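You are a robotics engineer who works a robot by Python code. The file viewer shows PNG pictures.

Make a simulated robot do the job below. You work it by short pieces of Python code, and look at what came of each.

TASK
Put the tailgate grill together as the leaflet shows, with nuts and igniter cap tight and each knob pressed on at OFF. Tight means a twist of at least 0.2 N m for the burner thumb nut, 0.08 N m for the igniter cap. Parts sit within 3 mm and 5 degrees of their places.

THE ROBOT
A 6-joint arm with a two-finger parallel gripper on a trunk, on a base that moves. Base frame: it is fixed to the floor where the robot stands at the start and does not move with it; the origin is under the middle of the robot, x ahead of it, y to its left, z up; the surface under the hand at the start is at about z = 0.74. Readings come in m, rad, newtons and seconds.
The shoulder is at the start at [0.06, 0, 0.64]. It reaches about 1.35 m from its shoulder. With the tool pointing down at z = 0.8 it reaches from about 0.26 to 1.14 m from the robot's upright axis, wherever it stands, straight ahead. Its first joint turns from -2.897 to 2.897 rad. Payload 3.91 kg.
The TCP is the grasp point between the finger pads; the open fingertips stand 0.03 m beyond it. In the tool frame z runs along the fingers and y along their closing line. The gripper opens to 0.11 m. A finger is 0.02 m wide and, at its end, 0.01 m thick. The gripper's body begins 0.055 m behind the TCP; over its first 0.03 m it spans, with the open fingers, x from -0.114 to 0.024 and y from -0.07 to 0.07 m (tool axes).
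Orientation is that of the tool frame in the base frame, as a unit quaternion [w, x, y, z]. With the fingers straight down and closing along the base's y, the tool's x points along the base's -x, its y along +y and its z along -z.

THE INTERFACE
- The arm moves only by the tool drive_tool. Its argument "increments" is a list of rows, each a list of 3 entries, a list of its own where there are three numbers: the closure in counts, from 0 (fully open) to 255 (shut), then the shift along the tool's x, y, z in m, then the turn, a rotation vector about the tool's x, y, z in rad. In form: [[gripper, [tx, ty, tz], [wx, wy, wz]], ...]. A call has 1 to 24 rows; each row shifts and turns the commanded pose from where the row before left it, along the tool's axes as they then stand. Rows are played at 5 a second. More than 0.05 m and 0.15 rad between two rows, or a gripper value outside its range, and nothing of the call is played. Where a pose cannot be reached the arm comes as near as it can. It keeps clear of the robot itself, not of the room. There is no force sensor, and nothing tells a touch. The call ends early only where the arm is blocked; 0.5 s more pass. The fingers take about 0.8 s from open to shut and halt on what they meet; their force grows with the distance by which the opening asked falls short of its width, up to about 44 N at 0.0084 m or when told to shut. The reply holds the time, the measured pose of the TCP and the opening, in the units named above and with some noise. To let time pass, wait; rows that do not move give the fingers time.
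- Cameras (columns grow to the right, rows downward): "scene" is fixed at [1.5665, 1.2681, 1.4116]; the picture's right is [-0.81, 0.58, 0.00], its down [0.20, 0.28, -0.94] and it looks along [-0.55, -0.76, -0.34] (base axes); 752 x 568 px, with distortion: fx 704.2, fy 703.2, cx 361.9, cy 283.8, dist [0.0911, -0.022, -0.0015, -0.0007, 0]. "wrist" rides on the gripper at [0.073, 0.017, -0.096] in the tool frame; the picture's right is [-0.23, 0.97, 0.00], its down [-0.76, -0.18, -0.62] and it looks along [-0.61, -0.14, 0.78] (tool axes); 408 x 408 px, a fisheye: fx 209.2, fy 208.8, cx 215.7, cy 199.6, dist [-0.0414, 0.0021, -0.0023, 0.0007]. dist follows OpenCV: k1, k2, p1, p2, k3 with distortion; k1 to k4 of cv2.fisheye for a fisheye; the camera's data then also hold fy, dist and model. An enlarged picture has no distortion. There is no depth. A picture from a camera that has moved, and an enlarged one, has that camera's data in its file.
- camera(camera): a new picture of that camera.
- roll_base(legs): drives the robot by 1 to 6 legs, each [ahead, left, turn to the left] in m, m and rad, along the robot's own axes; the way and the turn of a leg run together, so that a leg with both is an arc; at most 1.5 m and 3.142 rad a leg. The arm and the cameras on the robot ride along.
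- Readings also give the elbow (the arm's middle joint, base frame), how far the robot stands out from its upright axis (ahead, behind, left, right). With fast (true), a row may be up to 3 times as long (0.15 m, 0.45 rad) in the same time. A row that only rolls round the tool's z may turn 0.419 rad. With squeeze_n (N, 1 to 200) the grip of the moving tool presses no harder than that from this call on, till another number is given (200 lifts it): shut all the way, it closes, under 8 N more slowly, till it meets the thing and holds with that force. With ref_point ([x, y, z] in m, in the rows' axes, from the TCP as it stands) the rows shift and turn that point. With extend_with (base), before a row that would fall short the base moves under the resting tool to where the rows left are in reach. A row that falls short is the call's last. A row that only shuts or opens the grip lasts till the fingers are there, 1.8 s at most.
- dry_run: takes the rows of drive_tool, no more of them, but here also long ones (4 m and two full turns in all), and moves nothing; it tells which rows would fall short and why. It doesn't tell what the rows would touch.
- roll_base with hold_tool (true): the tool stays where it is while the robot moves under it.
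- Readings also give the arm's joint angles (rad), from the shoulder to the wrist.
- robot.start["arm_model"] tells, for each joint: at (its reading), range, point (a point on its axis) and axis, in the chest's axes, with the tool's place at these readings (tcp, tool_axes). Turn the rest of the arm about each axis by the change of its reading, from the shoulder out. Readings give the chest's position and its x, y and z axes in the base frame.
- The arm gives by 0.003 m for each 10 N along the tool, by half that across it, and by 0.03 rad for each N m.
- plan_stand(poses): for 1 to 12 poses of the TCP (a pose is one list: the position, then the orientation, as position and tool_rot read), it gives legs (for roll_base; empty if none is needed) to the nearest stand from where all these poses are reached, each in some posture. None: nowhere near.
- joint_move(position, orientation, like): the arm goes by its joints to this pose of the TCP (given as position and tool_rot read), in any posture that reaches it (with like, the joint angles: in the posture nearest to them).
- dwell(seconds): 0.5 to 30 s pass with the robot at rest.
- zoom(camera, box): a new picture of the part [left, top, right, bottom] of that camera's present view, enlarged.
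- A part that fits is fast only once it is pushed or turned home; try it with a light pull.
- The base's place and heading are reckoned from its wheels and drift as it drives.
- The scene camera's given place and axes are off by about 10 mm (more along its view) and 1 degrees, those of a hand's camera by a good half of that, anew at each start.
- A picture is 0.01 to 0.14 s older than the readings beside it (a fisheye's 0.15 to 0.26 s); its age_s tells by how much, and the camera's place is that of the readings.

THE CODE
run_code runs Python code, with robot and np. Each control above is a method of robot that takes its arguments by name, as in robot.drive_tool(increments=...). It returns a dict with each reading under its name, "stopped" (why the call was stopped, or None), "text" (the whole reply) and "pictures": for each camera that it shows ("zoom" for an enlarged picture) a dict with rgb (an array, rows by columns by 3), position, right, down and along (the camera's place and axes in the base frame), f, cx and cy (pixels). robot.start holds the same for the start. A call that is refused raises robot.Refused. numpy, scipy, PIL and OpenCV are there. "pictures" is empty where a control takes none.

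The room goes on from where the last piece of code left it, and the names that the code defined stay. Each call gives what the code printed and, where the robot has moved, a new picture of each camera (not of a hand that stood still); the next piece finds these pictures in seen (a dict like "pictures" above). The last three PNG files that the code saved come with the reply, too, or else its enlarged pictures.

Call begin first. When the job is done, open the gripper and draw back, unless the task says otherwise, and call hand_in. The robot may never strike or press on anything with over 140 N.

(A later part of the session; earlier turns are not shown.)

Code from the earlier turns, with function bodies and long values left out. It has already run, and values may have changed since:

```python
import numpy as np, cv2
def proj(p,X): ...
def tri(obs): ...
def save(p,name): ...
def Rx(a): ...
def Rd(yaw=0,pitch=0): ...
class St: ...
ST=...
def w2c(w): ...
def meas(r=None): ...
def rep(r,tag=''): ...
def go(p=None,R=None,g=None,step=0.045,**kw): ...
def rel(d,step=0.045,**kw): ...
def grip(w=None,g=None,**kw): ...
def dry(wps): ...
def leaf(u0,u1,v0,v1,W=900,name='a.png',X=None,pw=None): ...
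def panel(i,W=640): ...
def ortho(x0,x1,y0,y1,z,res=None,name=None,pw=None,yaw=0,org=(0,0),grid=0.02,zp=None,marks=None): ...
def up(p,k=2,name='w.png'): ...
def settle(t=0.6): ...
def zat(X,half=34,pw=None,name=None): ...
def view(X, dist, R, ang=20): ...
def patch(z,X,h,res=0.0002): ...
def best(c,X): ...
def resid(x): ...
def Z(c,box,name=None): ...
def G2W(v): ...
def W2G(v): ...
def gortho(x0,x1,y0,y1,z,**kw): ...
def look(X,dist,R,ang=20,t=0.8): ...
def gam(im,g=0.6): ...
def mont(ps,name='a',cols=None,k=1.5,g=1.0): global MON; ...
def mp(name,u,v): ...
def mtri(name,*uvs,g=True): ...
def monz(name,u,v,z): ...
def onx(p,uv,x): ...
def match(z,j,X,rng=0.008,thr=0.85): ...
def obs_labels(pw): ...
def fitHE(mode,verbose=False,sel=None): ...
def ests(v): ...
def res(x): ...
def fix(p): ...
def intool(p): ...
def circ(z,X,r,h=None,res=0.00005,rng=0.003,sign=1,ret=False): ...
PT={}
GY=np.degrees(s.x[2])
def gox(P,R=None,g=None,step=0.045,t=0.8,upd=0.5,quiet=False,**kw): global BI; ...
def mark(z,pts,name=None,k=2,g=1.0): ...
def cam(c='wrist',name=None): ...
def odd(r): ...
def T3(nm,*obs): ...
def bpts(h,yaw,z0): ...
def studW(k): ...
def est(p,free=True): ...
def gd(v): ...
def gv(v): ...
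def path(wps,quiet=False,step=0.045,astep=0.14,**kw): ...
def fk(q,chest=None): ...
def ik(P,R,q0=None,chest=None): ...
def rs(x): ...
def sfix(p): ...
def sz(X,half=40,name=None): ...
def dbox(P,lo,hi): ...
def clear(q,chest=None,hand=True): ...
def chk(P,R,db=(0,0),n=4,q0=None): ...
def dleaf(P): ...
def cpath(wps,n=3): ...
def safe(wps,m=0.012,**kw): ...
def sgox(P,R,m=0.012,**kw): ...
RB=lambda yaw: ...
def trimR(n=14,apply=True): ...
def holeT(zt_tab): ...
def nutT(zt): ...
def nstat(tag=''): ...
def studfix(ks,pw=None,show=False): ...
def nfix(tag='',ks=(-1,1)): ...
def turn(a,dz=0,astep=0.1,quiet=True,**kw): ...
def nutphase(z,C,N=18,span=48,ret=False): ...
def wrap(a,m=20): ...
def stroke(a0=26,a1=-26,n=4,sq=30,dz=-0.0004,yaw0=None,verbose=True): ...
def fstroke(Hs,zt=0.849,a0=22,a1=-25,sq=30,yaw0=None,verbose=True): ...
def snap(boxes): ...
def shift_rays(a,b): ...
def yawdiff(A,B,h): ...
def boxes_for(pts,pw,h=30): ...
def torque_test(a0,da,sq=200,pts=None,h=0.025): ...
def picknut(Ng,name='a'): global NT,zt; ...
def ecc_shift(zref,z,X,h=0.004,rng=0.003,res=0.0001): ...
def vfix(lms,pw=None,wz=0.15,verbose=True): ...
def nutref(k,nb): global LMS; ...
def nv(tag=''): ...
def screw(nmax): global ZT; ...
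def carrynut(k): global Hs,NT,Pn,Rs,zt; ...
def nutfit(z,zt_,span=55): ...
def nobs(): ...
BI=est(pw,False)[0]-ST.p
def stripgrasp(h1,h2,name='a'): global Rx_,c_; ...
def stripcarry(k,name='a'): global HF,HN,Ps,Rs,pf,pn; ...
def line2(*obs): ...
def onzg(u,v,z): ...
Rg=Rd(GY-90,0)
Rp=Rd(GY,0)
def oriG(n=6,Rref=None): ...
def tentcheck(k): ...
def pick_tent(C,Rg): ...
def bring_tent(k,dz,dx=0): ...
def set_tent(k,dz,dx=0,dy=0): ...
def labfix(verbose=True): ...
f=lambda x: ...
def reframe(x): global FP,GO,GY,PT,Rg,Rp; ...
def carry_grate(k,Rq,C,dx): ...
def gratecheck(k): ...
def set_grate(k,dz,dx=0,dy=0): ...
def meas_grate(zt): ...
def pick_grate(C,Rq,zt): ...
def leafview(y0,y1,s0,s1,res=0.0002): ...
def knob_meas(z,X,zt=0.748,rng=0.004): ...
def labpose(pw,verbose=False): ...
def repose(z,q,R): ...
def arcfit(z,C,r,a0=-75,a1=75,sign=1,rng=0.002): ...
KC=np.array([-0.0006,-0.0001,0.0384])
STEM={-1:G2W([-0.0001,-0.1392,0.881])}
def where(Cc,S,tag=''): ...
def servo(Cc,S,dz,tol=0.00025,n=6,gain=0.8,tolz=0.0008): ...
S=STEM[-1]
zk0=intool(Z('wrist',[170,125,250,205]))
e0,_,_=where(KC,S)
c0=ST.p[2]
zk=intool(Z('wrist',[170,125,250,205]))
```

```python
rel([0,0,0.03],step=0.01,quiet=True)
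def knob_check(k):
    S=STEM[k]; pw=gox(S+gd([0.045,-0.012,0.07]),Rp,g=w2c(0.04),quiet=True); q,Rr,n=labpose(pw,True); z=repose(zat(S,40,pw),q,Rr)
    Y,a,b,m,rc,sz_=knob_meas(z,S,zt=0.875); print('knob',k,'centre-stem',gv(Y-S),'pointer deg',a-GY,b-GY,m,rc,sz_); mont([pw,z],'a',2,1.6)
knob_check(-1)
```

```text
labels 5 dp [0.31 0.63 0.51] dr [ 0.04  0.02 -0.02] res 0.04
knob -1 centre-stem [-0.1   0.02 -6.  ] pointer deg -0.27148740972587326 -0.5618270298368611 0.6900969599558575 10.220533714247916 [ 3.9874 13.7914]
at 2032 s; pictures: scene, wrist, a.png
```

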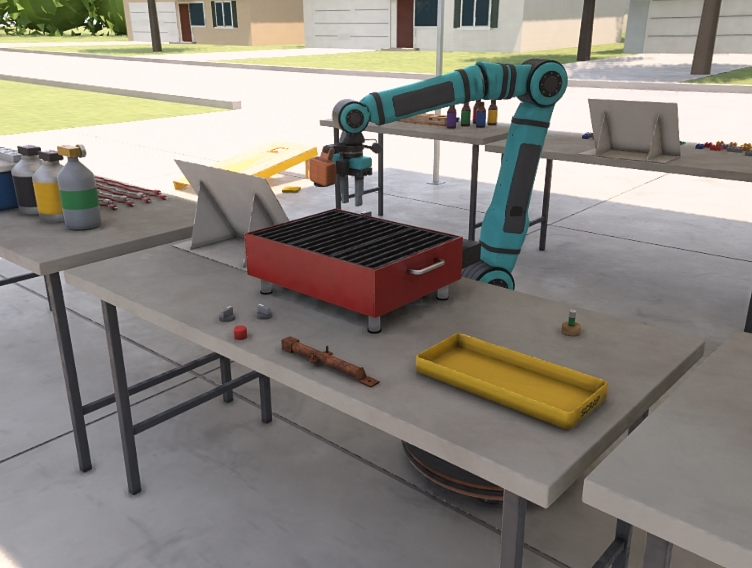

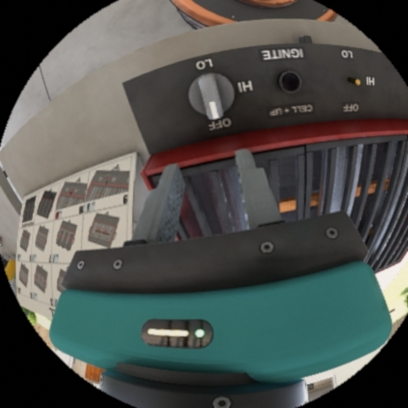

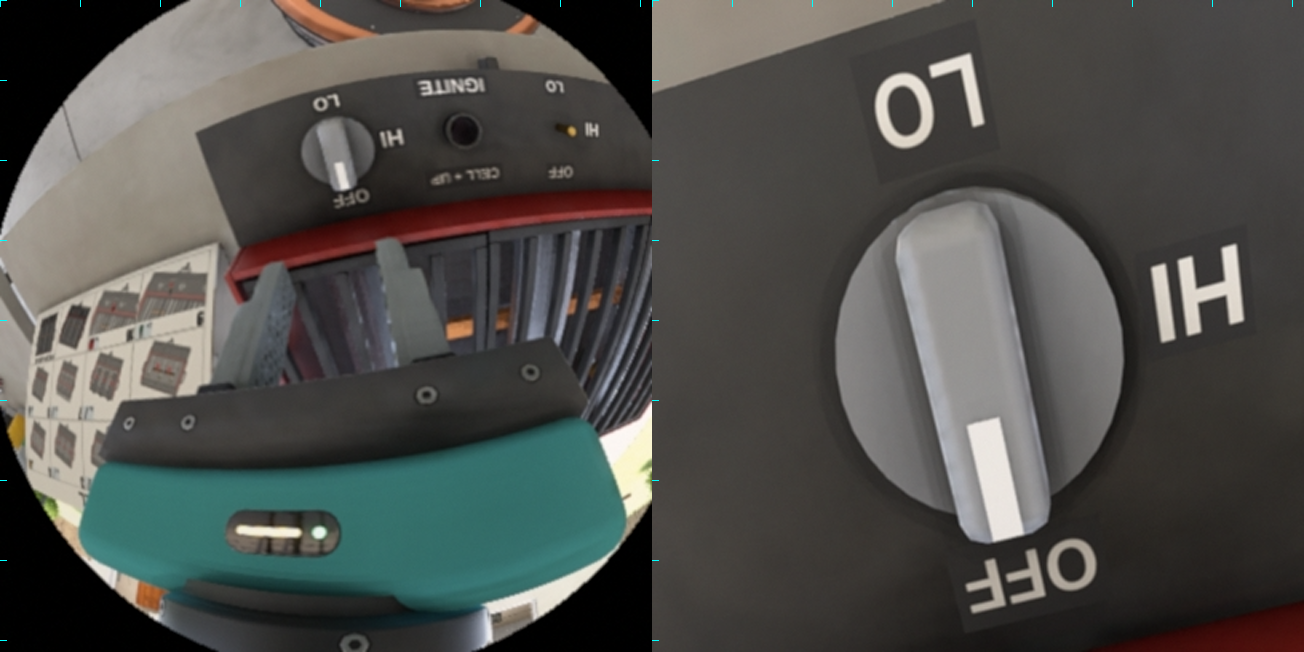

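```python
def stem_meas(k):
    S=PT['stem',k]+[0,0,0.001]; y=0.14*k; ob=[]
    for P in [(0.0,y,0.96),(0.06,y-0.015,0.955),(0.04,y+0.03,0.955),(0.03,y-0.05,0.955)]:
        pw=sgox(G2W(P),Rp,quiet=True); q,Rr,n=labpose(pw,True); z=repose(zat(S,34,pw),q,Rr)
        Y,m,im=circ(z,S,0.003,rng=0.0015,ret=True); print('   stem',W2G(Y)*1000,round(m,2)); ob.append((z,proj(z,Y)))
    X,e=tri(ob); print('STEM',k,W2G(X)*1000,e); return X+[0,0,0.001]
STEM[0]=stem_meas(0); STEM[1]=stem_meas(1)
IG=G2W([0,-0.07,0.875]); ZI=[]
for P in [(0.073,-0.087,0.955),(0.0,-0.07,0.95),(0.04,-0.03,0.955),(0.04,-0.13,0.96)]:
    pw=sgox(G2W(P),Rp,quiet=True); q,Rr,n=labpose(pw,True); ZI.append(repose(zat(IG,34,pw),q,Rr))
mont(ZI,'b',2,1.7,0.55)
```

```text
clearance [(0.108, 'body/box'), (0.111, 'neck/box'), (0.142, 'body/panel')] q [-0.02 -0.47  0.    2.17 -0.    1.44 -0.21]
   labels 10 dp [0.17 0.64 0.03] dr [-0.02 -0.01 -0.05] res 0.04
   stem [ -0.2857   0.6352 879.8053] 0.67
clearance [(0.11, 'body/box'), (0.113, 'neck/box'), (0.144, 'body/panel')] q [-0.01 -0.36  0.    2.11 -0.    1.39 -0.22]
   labels 9 dp [0.46 0.41 0.66] dr [-0.01 -0.01 -0.03] res 0.04
   stem [ -0.3721   0.7061 879.8053] 0.68
clearance [(0.11, 'body/box'), (0.113, 'neck/box'), (0.144, 'body/panel')] q [-0.12 -0.41  0.    2.14 -0.    1.41 -0.1 ]
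   labels 11 dp [-0.35  0.43 -0.66] dr [-0.03 -0.   -0.01] res 0.04
   stem [ -0.3455   0.5975 879.8053] 0.6
clearance [(0.11, 'body/box'), (0.113, 'neck/box'), (0.144, 'body/panel')] q [ 0.1  -0.39  0.    2.13 -0.    1.4  -0.33]
   labels 9 dp [ 0.34  0.37 -0.34] dr [ 0.02 -0.01 -0.09] res 0.05
   stem [ -0.2635   0.7327 879.8053] 0.58
STEM 0 [ -0.3825   0.6889 880.108 ] [0.0, 0.0, 0.0, 0.0]
clearance [(0.111, 'body/box'), (0.114, 'neck/box'), (0.145, 'body/panel')] q [-0.46 -0.47  0.    2.17  0.    1.44  0.23]
   labels 10 dp [-0.51 -0.06 -0.72] dr [-0.02 -0.01  0.  ] res 0.08
   stem [ -0.6035 140.1176 879.7887] 0.61
clearance [(0.11, 'body/box'), (0.113, 'neck/box'), (0.144, 'body/panel')] q [-0.38 -0.37  0.    2.12  0.    1.39  0.16]
   labels 7 dp [-0.64 -0.51 -0.37] dr [ 0.04  0.   -0.02] res 0.09
   stem [ -0.6146 140.0688 879.7887] 0.75
clearance [(0.11, 'body/box'), (0.113, 'neck/box'), (0.144, 'body/panel')] q [-0.51 -0.38  0.    2.13  0.    1.4   0.28]
   labels 7 dp [-0.49 -0.07 -0.36] dr [ 0.07 -0.03 -0.06] res 0.1
   stem [ -0.5281 139.998  879.7887] 0.68
clearance [(0.11, 'body/box'), (0.113, 'neck/box'), (0.144, 'body/panel')] q [-0.29 -0.43  0.    2.16  0.    1.42  0.07]
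   labels 10 dp [-0.65  0.01 -0.38] dr [ 0.06 -0.03 -0.1 ] res 0.07
   stem [ -0.4949 140.1443 879.7887] 0.54
STEM 1 [ -0.6035 140.0958 879.9891] [0.1, 0.0, 0.1, 0.1]
clearance [(0.11, 'body/box'), (0.113, 'neck/box'), (0.144, 'body/panel')] q [ 0.15 -0.3   0.    2.07 -0.    1.38 -0.38]
   labels 7 dp [0.97 0.8  0.68] dr [ 0.07 -0.01 -0.08] res 0.04
clearance [(0.105, 'body/box'), (0.11, 'neck/box'), (0.139, 'body/panel')] q [ 0.19 -0.43  0.    2.17 -0.    1.41 -0.41]
   labels 8 dp [-0.02 -0.28 -0.26] dr [-0.    0.03 -0.11] res 0.04
clearance [(0.108, 'body/box'), (0.112, 'neck/box'), (0.142, 'body/panel')] q [ 0.04 -0.39  0.    2.13 -0.    1.4  -0.27]
   labels 9 dp [-0.49  0.26  0.66] dr [-0.07  0.02 -0.08] res 0.03
clearance [(0.111, 'body/box'), (0.114, 'neck/box'), (0.141, 'body/leaf')] q [ 0.28 -0.32  0.    2.07 -0.    1.39 -0.51]
   labels 5 dp [0.32 0.52 0.12] dr [ 0.01  0.   -0.09] res 0.02
at 2055 s; pictures: scene, wrist, b.png
```

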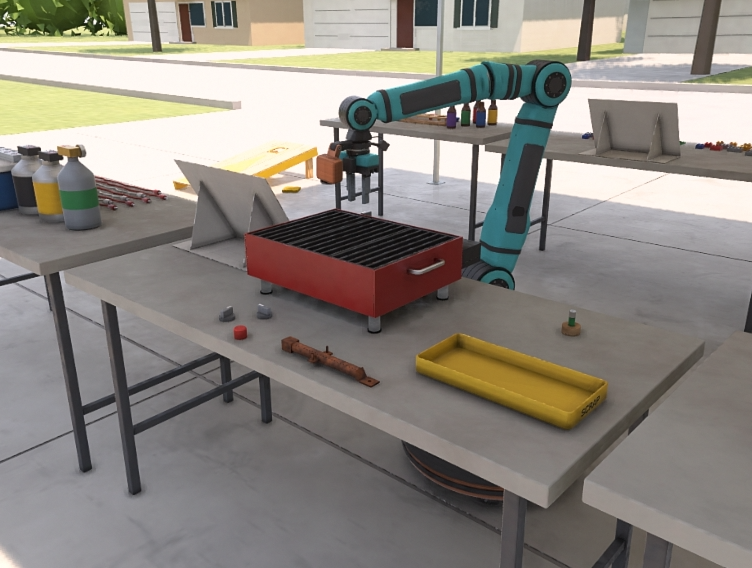

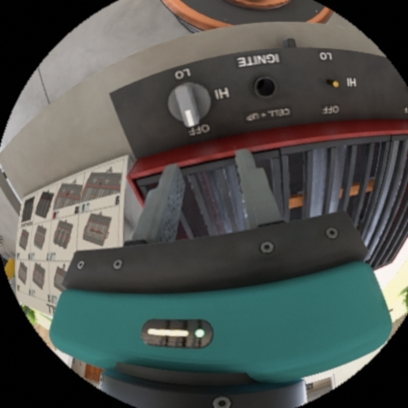

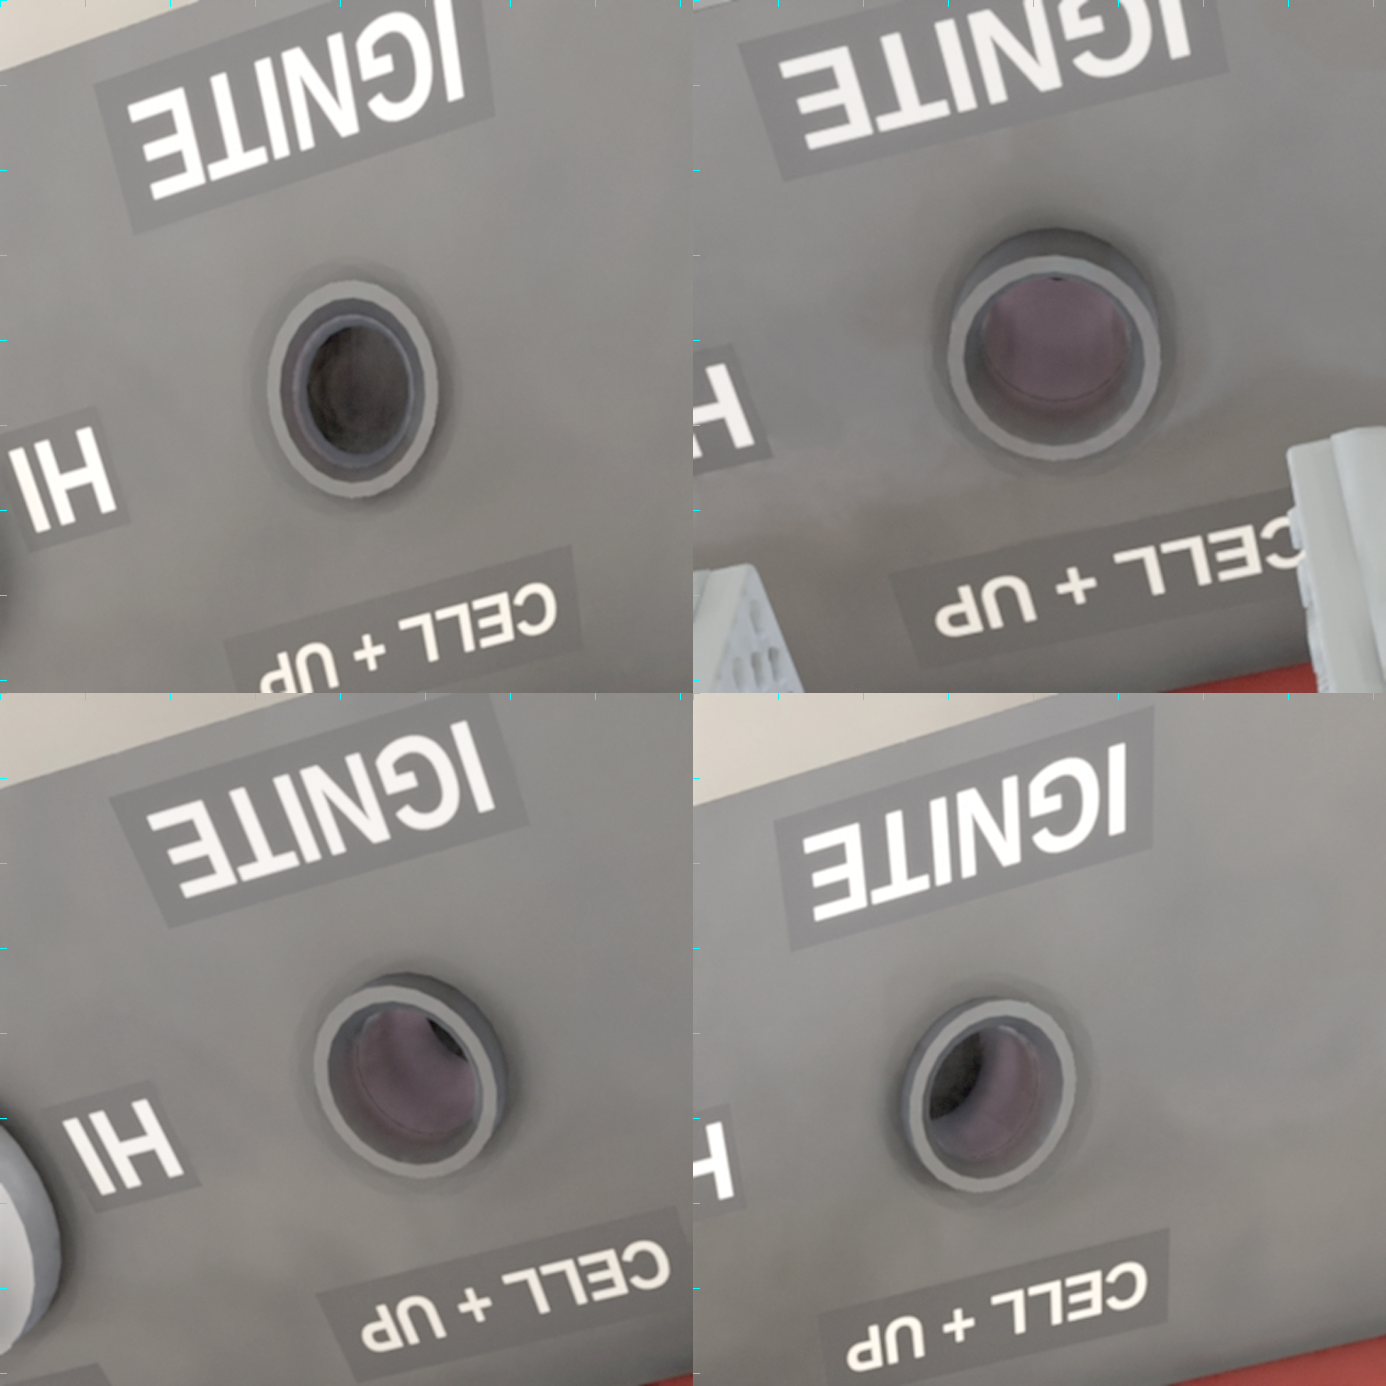

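```python
for r,sg in [(0.0105,1),(0.011,1),(0.0115,1),(0.012,1),(0.009,-1),(0.0095,-1),(0.01,-1)]:
    ob=[];ms=[]
    for z in ZI:
        Y,m,_=circ(z,G2W([0,-0.0695,0.873]),r,rng=0.002,sign=sg,res=0.0001,ret=True); ob.append((z,proj(z,Y))); ms.append(round(m,2))
    X,e=tri(ob); print(r,sg,W2G(X)*1000,e,ms)
safe([(G2W([0.1,-0.1,1.0])-BI,Rp),(G2W([0.48,-0.1,0.98])-BI,Rg)])
KZ={}
for nm,Pk in [('k2',(0.44,-0.06)),('k3',(0.51,-0.125)),('cap',(0.55,-0.01))]:
    pw=sgox(G2W([max(Pk[0],0.46)+0.01,Pk[1]-0.03,0.90]),Rg); pw=gox(G2W([max(Pk[0],0.46)+0.01,Pk[1]-0.03,0.90]),None,quiet=True)
    KZ[nm]=zat(G2W([Pk[0],Pk[1],0.75]),34,pw)
    if nm!='cap':
        Y,a,b,m,rc,sz_=knob_meas(KZ[nm],G2W([Pk[0],Pk[1],0]),rng=0.018); print(nm,W2G(Y),a-GY,b-GY,m,rc,sz_)
mont(list(KZ.values()),'a',3,1.2)
```

```text
0.0105 1 [ -0.2309 -69.1877 873.0914] [0.0, 0.1, 0.0, 0.1] [0.59, 0.66, 0.61, 0.64]
0.011 1 [ -0.0828 -69.4055 871.7469] [0.7, 0.4, 0.6, 0.3] [0.18, 0.33, 0.23, 0.28]
0.0115 1 [  0.6216 -69.7941 869.9174] [0.9, 0.7, 0.7, 1.0] [0.08, 0.16, 0.13, 0.15]
0.012 1 [  0.0162 -69.8509 874.9702] [2.0, 1.0, 1.6, 1.2] [0.07, 0.12, 0.1, 0.11]
0.009 -1 [ -0.2462 -69.1568 873.2071] [0.0, 0.0, 0.0, 0.0] [0.64, 0.63, 0.63, 0.62]
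0.0095 -1 [  0.1792 -69.3984 872.7641] [0.1, 0.4, 0.1, 0.3] [0.2, 0.2, 0.19, 0.2]
0.01 -1 [  2.0802 -68.9887 860.0665] [2.2, 1.2, 2.3, 1.9] [0.16, 0.17, 0.19, 0.17]
clearance [(0.091, 'upper/table'), (0.093, 'upper/panel'), (0.128, 'body/box')] q [-0.02  0.38  0.    1.26 -0.    1.5   1.36]
 t=2058.3 p [ 0.9124 -0.1858  0.981 ] err mm [0.7 2.6 5.9] rot err deg [-0.14 -0.18 -0.02] w 0.0402 
clearance [(0.067, 'body/box'), (0.092, 'upper/table'), (0.094, 'upper/panel')] q [-0.03  0.36  0.    1.43 -0.    1.35  1.37]
t=2060 G [ 0.469  -0.0905  0.9004] err mm (G) [-1.  -0.5  0.4] rot [-0.07 -0.1   0.12] w 0.0402
k2 [ 0.444  -0.0679  0.748 ] -87.97118498332205 -90.32322877416239 0.5656852297565466 10.560351936926802 [ 4.0267 13.8218]
clearance [(0.062, 'upper/panel'), (0.072, 'upper/table'), (0.078, 'body/box')] q [ 0.03  0.48  0.    1.26 -0.    1.41  1.31]
t=2063 G [ 0.519  -0.1564  0.9011] err mm (G) [-1.  -1.4  1.1] rot [-0.03 -0.13  0.13] w 0.0402
k3 [ 0.5113 -0.123   0.748 ] -167.54701708049063 -165.83530790559433 0.6514698033665078 10.487692390129144 [ 3.9377 13.5771]
clearance [(0.047, 'upper/panel'), (0.063, 'upper/table'), (0.09, 'upper/box')] q [-0.11  0.51  0.    1.2  -0.    1.43  1.45]
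t=2066 G [ 0.5605 -0.0399  0.8995] err mm (G) [ 0.5  0.1 -0.5] rot [-0.07 -0.07  0.13] w 0.0402
at 2068 s; pictures: scene, wrist, a.png
```

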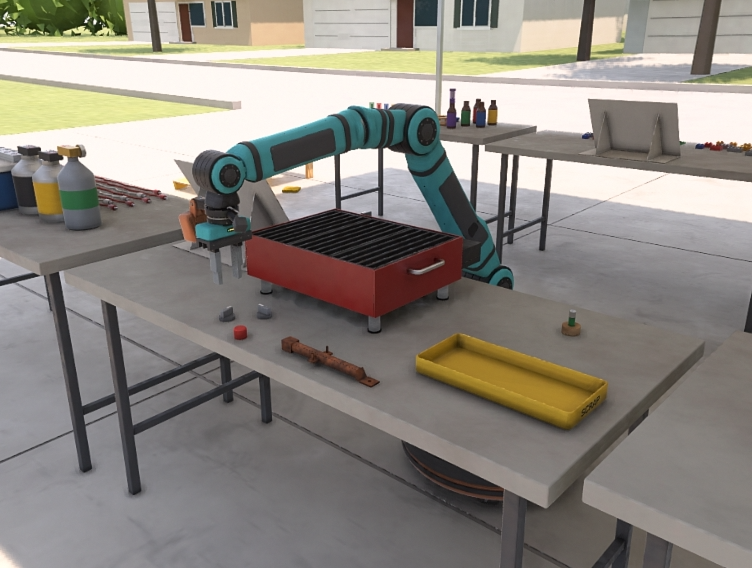

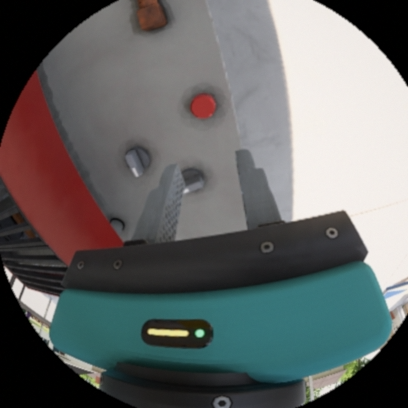

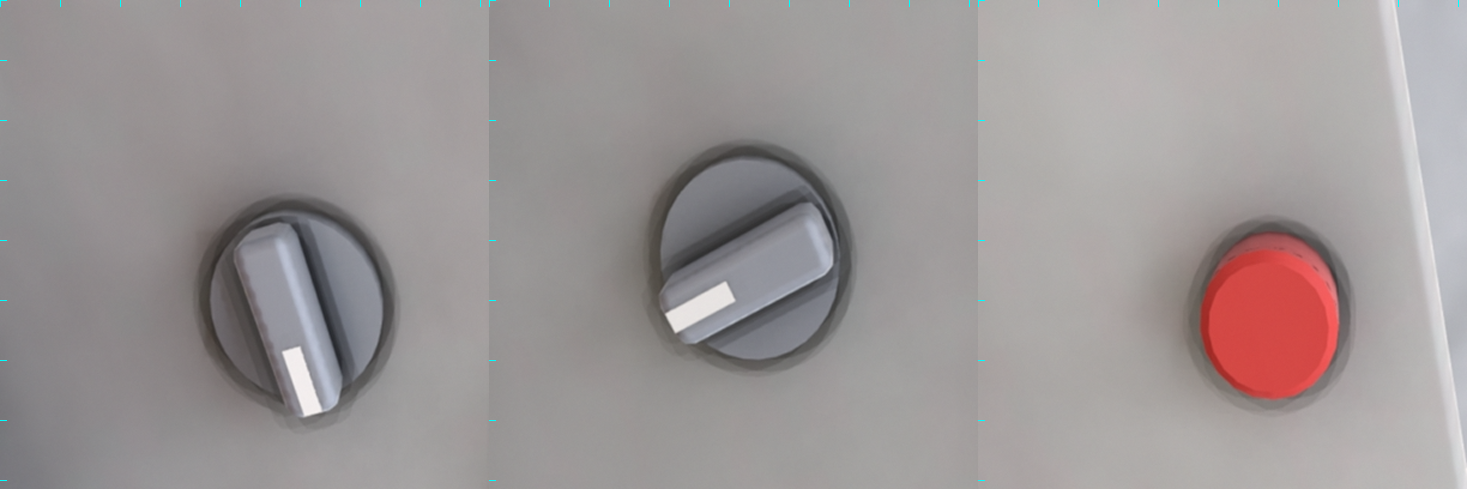

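```python
IG=G2W([-0.00024,-0.06917,0.8732])
def pick_knob(C,ang,m=0.008):
    Rk=Rd(GY+ang,0); T=G2W([C[0],C[1],0.7792]); chk(T,Rk,n=3)
    safe([(G2W([C[0],C[1],0.96])-BI,Rk,w2c(0.03))])
    pw=sgox(T+[0,0,0.06],Rk,m=m,step=0.025); pw=gox(T+[0,0,0.03],None,step=0.015); trimR(2); pw=gox(T+[0,0,0.025],Rk)
    z=zat(T-[0,0,0.025],40,pw); Y,a,b,mm,rc,sz_=knob_meas(z,T); print('knob at',W2G(Y),a-GY,b-GY,mm,rc,sz_)
    assert np.hypot(*(Y-T)[:2])<0.003 and abs((a-GY-ang+180)%360-180)<2
    T[:2]=Y[:2]; Rk=Rd(a,0)
    pw=gox(T+[0,0,0.010],Rk,step=0.005); pw=gox(T,None,step=0.004,upd=0)
    s1=sz(T+[0,0,0.06],55,'s')
    r=grip(g=255,squeeze_n=40); settle(0.6); pw1=cam(); q=est(pw1,False)[0]; print('grasp at',ST.last['gripper_width'],W2G(q))
    pw=gox(T+[0,0,0.05],None,step=0.01,upd=0)
    z1=intool(Z('wrist',[165,115,255,205])); mont([z,z1],'a',2,1.6)
    return T,Rk,q[2]-0.740
T,Rk,hz=pick_knob((0.444,-0.0679),-88.0)
```

```text
[-0.05  0.36  0.    1.66 -0.    1.12  1.36] e0.000 [(0.012, 'body/box'), (0.031, 'neck/box'), (0.059, 'wrist/box')]
clearance [(0.061, 'upper/panel'), (0.072, 'upper/table'), (0.108, 'body/box')] q [-0.05  0.3   0.    1.41 -0.    1.43  1.36]
 t=2069.1 p [ 0.8719 -0.1609  0.9588] err mm [2.5 2.6 4.4] rot err deg [ 0.11 -0.23 -0.39] w 0.0300 
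clearance [(0.012, 'body/box'), (0.041, 'neck/box'), (0.081, 'cam/box')] q [-0.05  0.33  0.    1.59 -0.    1.23  1.36]
t=2072 G [ 0.4446 -0.0679  0.8387] err mm (G) [ 0.6 -0.  -0.5] rot [-0.06 -0.24 -0.38] w 0.0300
t=2073 G [ 0.4444 -0.0689  0.8093] err mm (G) [ 0.4 -1.   0.1] rot [-0.09 -0.18 -0.38] w 0.0300
rot offset [-0.03   -0.2201 -0.378 ] sd [0.0192 0.0256 0.0012]
t=2075 G [ 0.4431 -0.0677  0.8048] err mm (G) [-0.9  0.2  0.6] rot [-0.05 -0.08  0.14] w 0.0300
knob at [ 0.4433 -0.0675  0.748 ] -88.08026532560234 -88.94844488235279 0.29570124035849876 11.202570125365641 [ 3.8508 13.7422]
t=2077 G [ 0.444  -0.0668  0.7881] err mm (G) [ 0.7  0.7 -1.1] rot [-0.08 -0.11  0.25] w 0.0300
t=2078 G [ 0.443  -0.0678  0.7783] err mm (G) [-0.2 -0.2 -0.9] rot [-0.12 -0.03  0.24] w 0.0300
 t=2079.1 p [ 0.8693 -0.162   0.778 ] err mm [1.1 1.3 4. ] rot err deg [-0.16 -0.02  0.26] w 0.0115 
grasp at 0.0115 [ 0.4419 -0.0685  0.7782]
t=2082 G [ 0.443  -0.0675  0.8291] err mm (G) [-0.3  0.  -0.1] rot [-0.14 -0.02  0.24] w 0.0115
at 2082 s; pictures: scene, wrist, s.png, a.png
```

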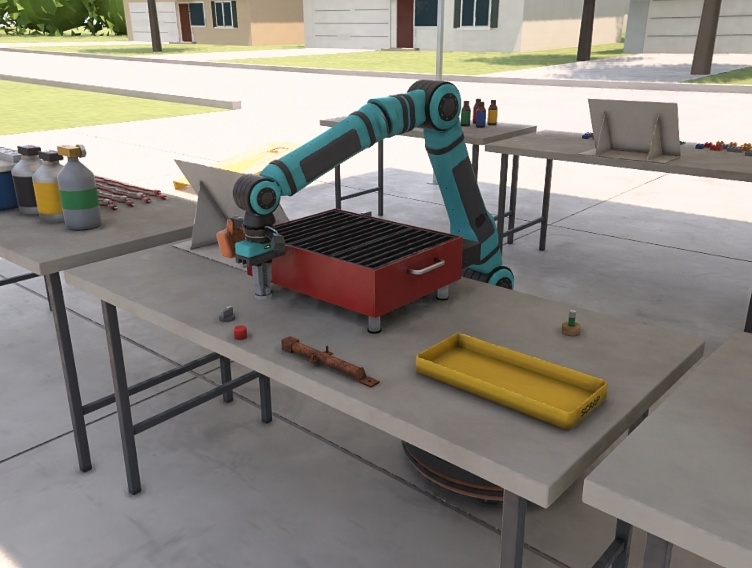

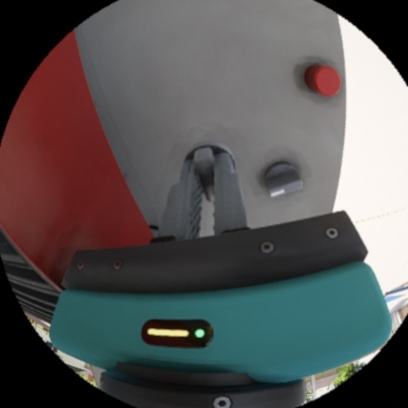

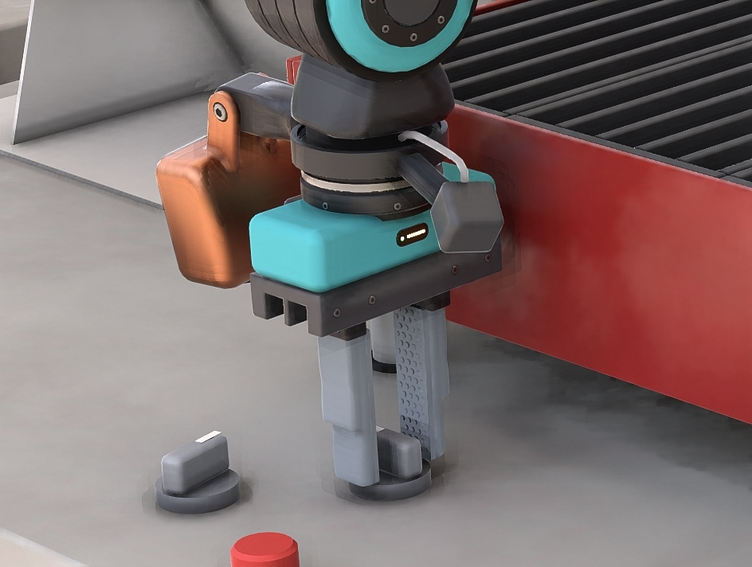

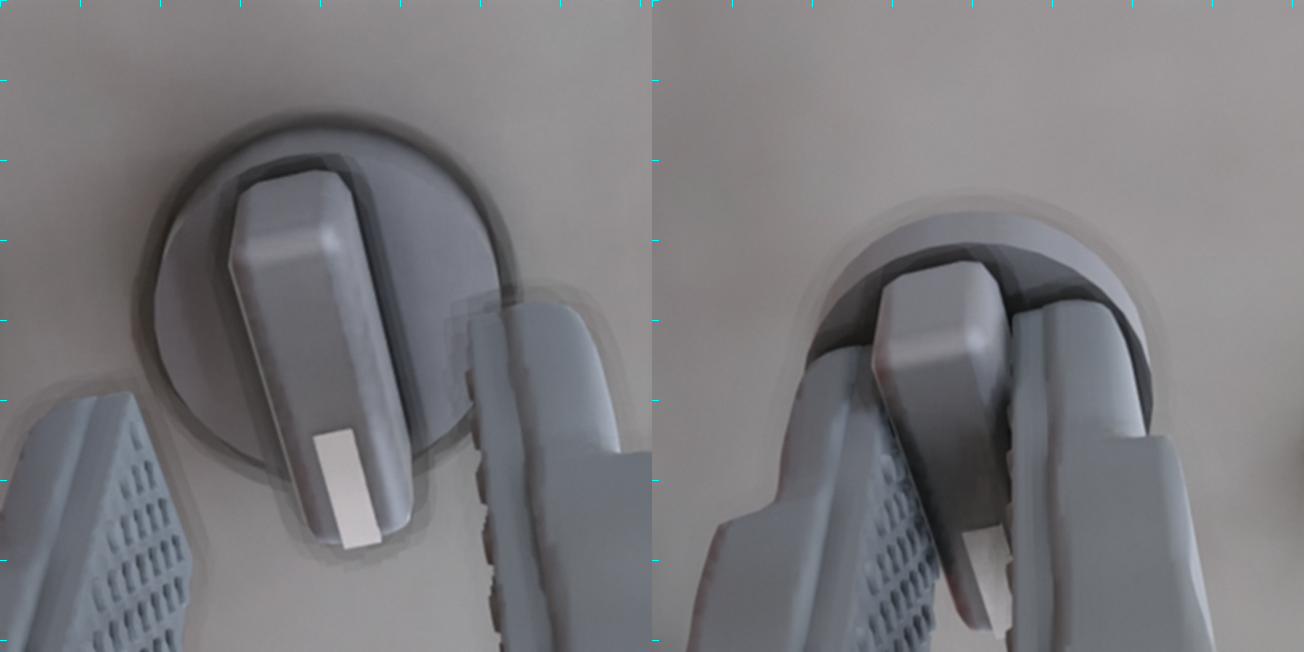

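```python
def bring_knob(k,T,Rk,ang):
    global KC
    S=STEM[k]; Tg=W2G(T)
    safe([(G2W([Tg[0],Tg[1],0.99])-BI,Rk),(G2W([0.25,0.0,1.0])-BI,Rd(GY+ang/2,0)),(G2W([0.03,0.14*k,0.99])-BI,Rp)],m=0.008,step=0.035)
    pw=sgox(S+[0,0,0.07],Rp); trimR(1)
    zk=intool(Z('wrist',[170,125,250,205])); C,res,fr=arcfit(zk,[0,0,0.0384],0.019); print('in hand',C*1000,res,fr); KC=C
    save(mark(zk,[KC+[0.019*np.cos(a),0.019*np.sin(a),dz] for a in np.linspace(0,2*np.pi,36) for dz in (0,-0.008)],None,2),'a.png')
    pw=gox(S-Rp@KC+[0,0,0.015],Rp,step=0.01); pw=gox(S-Rp@KC+[0,0,0.005],None,step=0.005)
    print(servo(KC,S,0.002))
bring_knob(0,T,Rk,-88)
```

```text
clearance [(0.016, 'body/box'), (0.049, 'neck/box'), (0.088, 'cam/box')] q [-0.04 -0.42  0.    2.09 -0.    1.48 -0.19]
 t=2086.2 p [ 0.452  -0.1878  0.9916] err mm [1.8 1.1 6.8] rot err deg [-0.25  0.2  -0.03] w 0.0115 
clearance [(0.106, 'body/box'), (0.114, 'neck/box'), (0.14, 'body/panel')] q [-0.02 -0.47  0.    2.19 -0.    1.43 -0.21]
t=2088 G [-0.0008 -0.0016  0.952 ] err mm (G) [-0.4 -2.2  0.9] rot [-0.22  0.18  0.  ] w 0.0115
rot offset [-0.2488  0.124   0.0017] sd [0. 0. 0.]
in hand [-0.5299  0.0119 38.4   ] 0.024246418758566354 [-0.4517  0.0275 18.9342]
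t=2090 G [-0.0011  0.0006  0.9339] err mm (G) [-0.2 -0.  -0.6] rot [ 0.11 -0.15 -0.01] w 0.0115
t=2092 G [-0.0014  0.001   0.9256] err mm (G) [-0.4  0.3  1.1] rot [ 0.09 -0.17 -0.04] w 0.0115
 t=2092 n=10 part-target [0.08 0.08 5.98] rot [ 0.08 -0.21 -0.12] cmd z 0.9192 q-cmd [1.87 0.37 6.27] w 0.0115
 t=2094 n=10 part-target [ 0.02 -0.07  2.27] rot [ 0.07 -0.18 -0.12] cmd z 0.9160 q-cmd [1.89 0.29 5.74] w 0.0115
True
at 2094 s; pictures: scene, wrist, a.png
```

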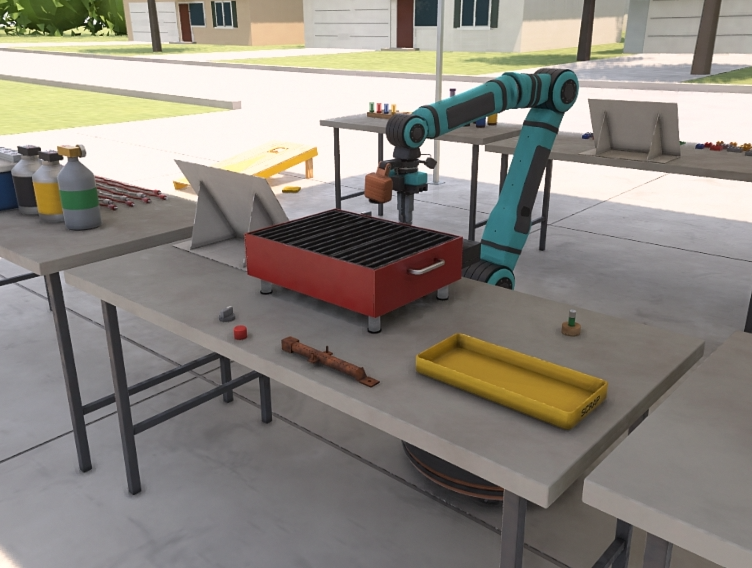

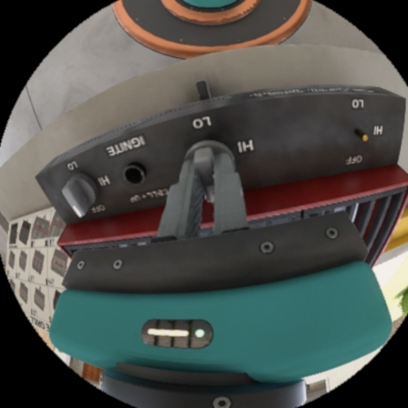

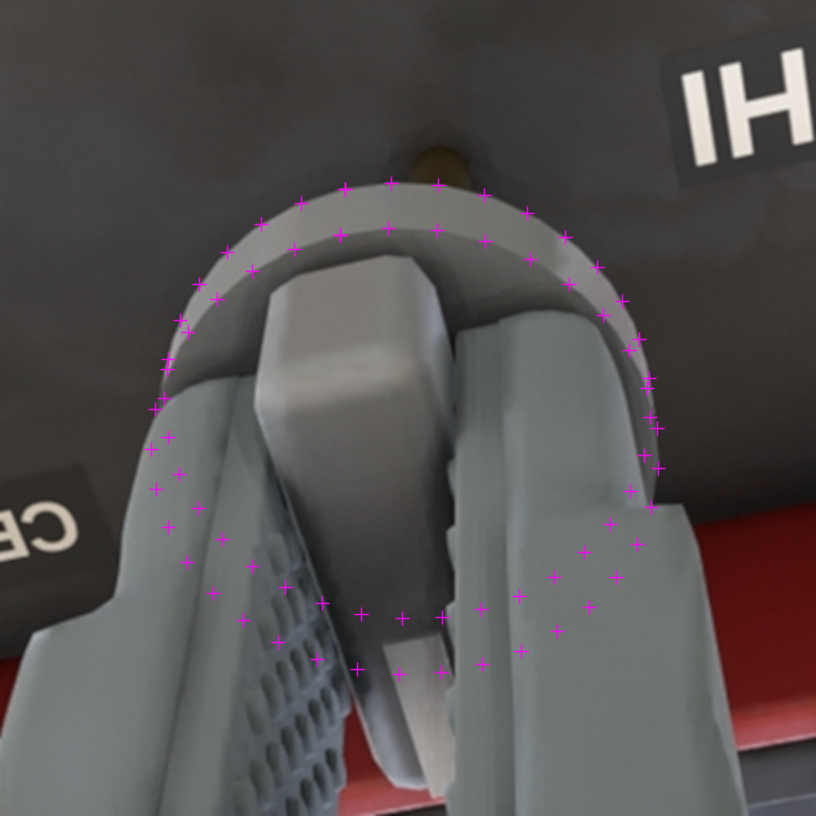

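```python
def press_knob(k):
    S=STEM[k]; e0,_,_=where(KC,S); c0=ST.p[2]
    for i in range(14):
        rel([0,0,-0.002],step=0.001,quiet=True); settle(0.6); e,R,pw=where(KC,S)
        lag=(e[2]-e0[2])-(ST.p[2]-c0)
        if lag>0.0025 and e[2]>-0.012: print('caught early, lag',lag); rel([0,0,lag],step=0.002); return False
        if lag>0.007: break
    print('pressed, lag %.1f'%(lag*1e3)); zh=e[2]
    rel([0,0,lag+0.0019],step=0.002,quiet=True); settle(0.7); e,R,pw=where(KC,S,'pull')
    print('moved under pull %.2f mm'%((e[2]-zh)*1e3))
    if e[2]-zh>0.0005: return False
    rel([0,0,-0.0017],step=0.001,quiet=True); settle(0.5); grip(0.03); settle(0.5); rel([0,0,0.03],step=0.01,quiet=True); knob_check(k); return True
print(press_knob(0))
```

```text
t=2094 n=10 part-target [ 0.02 -0.07  2.27] rot [ 0.07 -0.18 -0.12] cmd z 0.9160 q-cmd [1.89 0.29 5.74] w 0.0115
 t=2095 n=10 part-target [-0.15 -0.15  0.4 ] rot [ 0.07 -0.16 -0.13] cmd z 0.9140 q-cmd [1.75 0.21 5.87] w 0.0115
 t=2096 n=10 part-target [ 0.43  0.27 -1.53] rot [ 0.09 -0.18 -0.12] cmd z 0.9120 q-cmd [2.31 0.62 5.94] w 0.0115
 t=2098 n=9 part-target [ 0.35  0.32 -4.04] rot [ 0.09 -0.18 -0.13] cmd z 0.9100 q-cmd [2.23 0.66 5.43] w 0.0115
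 t=2099 n=9 part-target [ 0.25  0.2  -5.88] rot [ 0.09 -0.19 -0.12] cmd z 0.9080 q-cmd [2.12 0.55 5.6 ] w 0.0115
 t=2100 n=9 part-target [ 0.61 -0.   -7.63] rot [ 0.09 -0.08 -0.12] cmd z 0.9060 q-cmd [2.55 0.34 5.84] w 0.0115
 t=2102 n=9 part-target [-0.13 -0.09 -9.64] rot [ 0.09 -0.17 -0.12] cmd z 0.9040 q-cmd [1.75 0.26 5.84] w 0.0115
 t=2103 n=9 part-target [  0.52  -0.19 -11.55] rot [ 0.09 -0.17 -0.13] cmd z 0.9020 q-cmd [2.4  0.16 5.92] w 0.0115
 t=2104 n=9 part-target [  0.45   0.3  -13.47] rot [ 0.07 -0.14 -0.12] cmd z 0.9000 q-cmd [2.35 0.66 6.01] w 0.0115
 t=2105 n=8 part-target [  0.49   0.12 -15.28] rot [ 0.1  -0.17 -0.12] cmd z 0.8980 q-cmd [2.37 0.47 6.19] w 0.0115
 t=2106 n=8 part-target [  0.17   0.07 -14.99] rot [-0.03 -0.15 -0.12] cmd z 0.8960 q-cmd [2.07 0.49 8.49] w 0.0115
 t=2108 n=8 part-target [  0.18   0.07 -15.  ] rot [ 0.02 -0.14 -0.11] cmd z 0.8940 q-cmd [ 2.09  0.47 10.48] w 0.0115
 t=2109 n=8 part-target [  0.18   0.06 -15.  ] rot [ 0.02 -0.15 -0.1 ] cmd z 0.8920 q-cmd [ 2.07  0.45 12.48] w 0.0115
 t=2110 n=8 part-target [  0.18   0.07 -14.99] rot [-0.02 -0.17 -0.1 ] cmd z 0.8900 q-cmd [ 2.06  0.5  14.49] w 0.0115
pressed, lag 8.7
pull t=2112 n=9 part-target [  0.16  -0.03 -13.81] rot [ 0.05 -0.04 -0.1 ] cmd z 0.9007 q-cmd [2.13 0.35 5.03] w 0.0115
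moved under pull 1.18 mm
False
at 2112 s; pictures: scene, wrist, 5423_zoom.png, 5424_zoom.png, 5425_zoom.png
```

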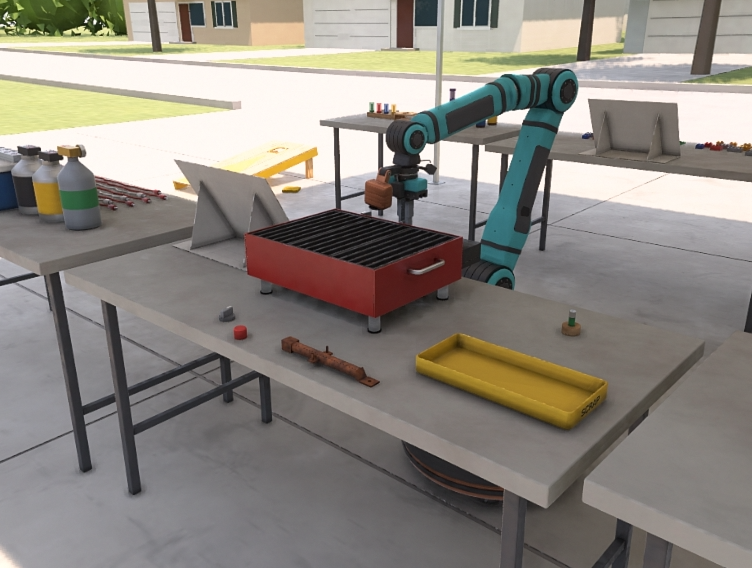

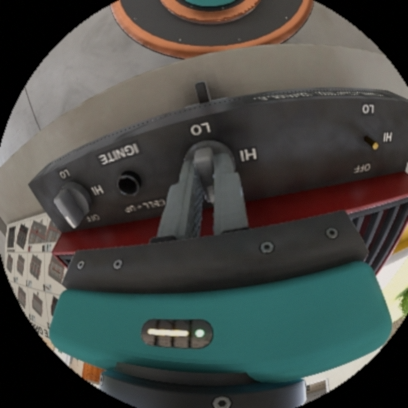

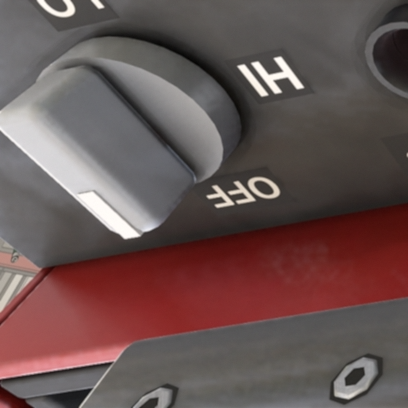

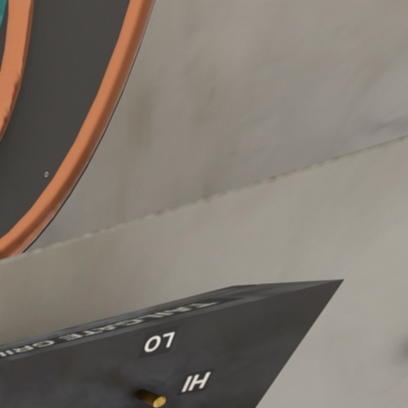

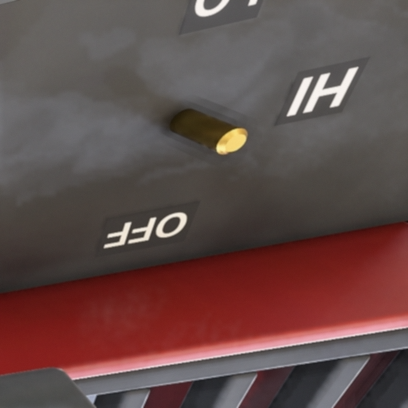

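```python
S=STEM[0]
zk=intool(Z('wrist',[170,125,250,205])); print(arcfit(zk,[0,0,0.0384],0.019),KC)
for i in range(2):
    rel([0,0,0.0008],step=0.001,quiet=True); settle(0.7); e,R,pw=where(KC,S)
zk2=intool(Z('wrist',[170,125,250,205])); print(arcfit(zk2,[0,0,0.0384],0.019))
mont([zk,zk2],'a',2,1.6)
```

```text
(array([-0.0005,  0.    ,  0.0384]), np.float64(0.024869493160134537), array([-0.4076,  0.0203, 18.9032])) [-0.0005  0.      0.0384]
 t=2113 n=9 part-target [  0.17   0.01 -13.79] rot [-0.02 -0.11 -0.11] cmd z 0.9015 q-cmd [2.09 0.43 4.24] w 0.0115
 t=2114 n=9 part-target [  0.18   0.02 -13.8 ] rot [-0.03 -0.11 -0.1 ] cmd z 0.9023 q-cmd [2.1  0.45 3.44] w 0.0115
(array([-0.0005, -0.    ,  0.0384]), np.float64(0.02307179984728687), array([-0.4048,  0.0074, 18.8996]))
at 2114 s; pictures: scene, wrist, a.png
```

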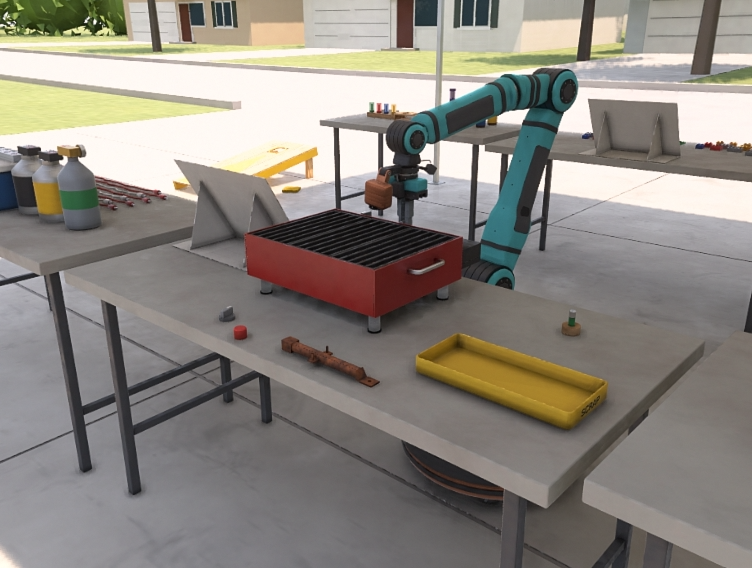

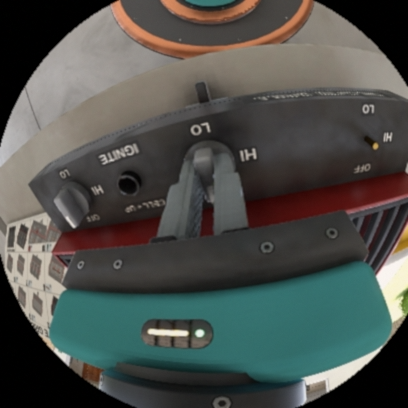

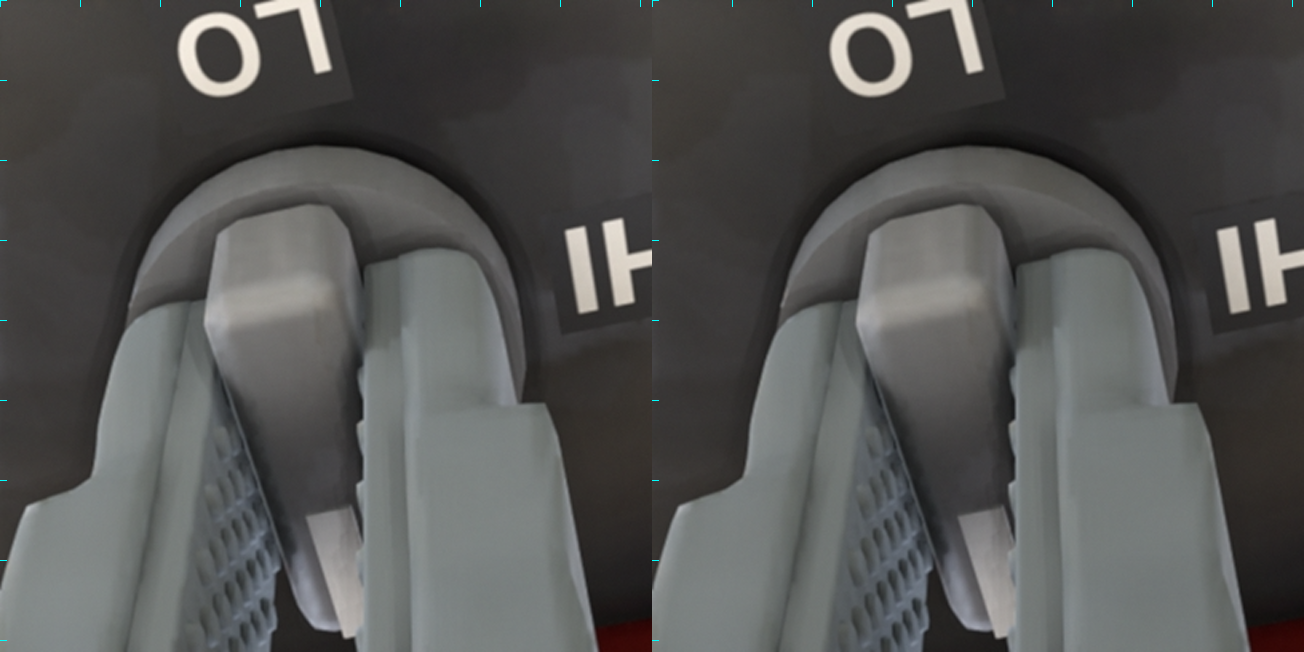

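```python
rel([0,0,-0.008],step=0.002,quiet=True); settle(0.7); e,R,pw=where(KC,S,'press')
rel([0,0,0.0056],step=0.002,quiet=True); settle(0.7); e,R,pw=where(KC,S,'neutral')
grip(0.03); settle(0.5); rel([0,0,0.03],step=0.01,quiet=True); knob_check(0)
```

```text
press t=2116 n=9 part-target [  0.16  -0.01 -13.83] rot [-0.03 -0.17 -0.09] cmd z 0.8943 q-cmd [ 2.05  0.41 11.41] w 0.0115
neutral t=2117 n=9 part-target [  0.15  -0.01 -13.82] rot [-0.02 -0.15 -0.1 ] cmd z 0.8999 q-cmd [2.05 0.41 5.82] w 0.0115
 t=2117.9 p [ 0.4219 -0.1927  0.9055] err mm [2.  1.2 5.6] rot err deg [ 0.01 -0.11 -0.03] w 0.0301 
   labels 8 dp [ 0.56 -1.16 -0.01] dr [-0.02 -0.01 -0.09] res 0.02
knob 0 centre-stem [ 0.    0.   -6.11] pointer deg 0.2409963086432505 0.058025299237911554 0.696652357761521 10.261696040908015 [ 3.9932 13.7803]
at 2121 s; pictures: scene, wrist, a.png
```

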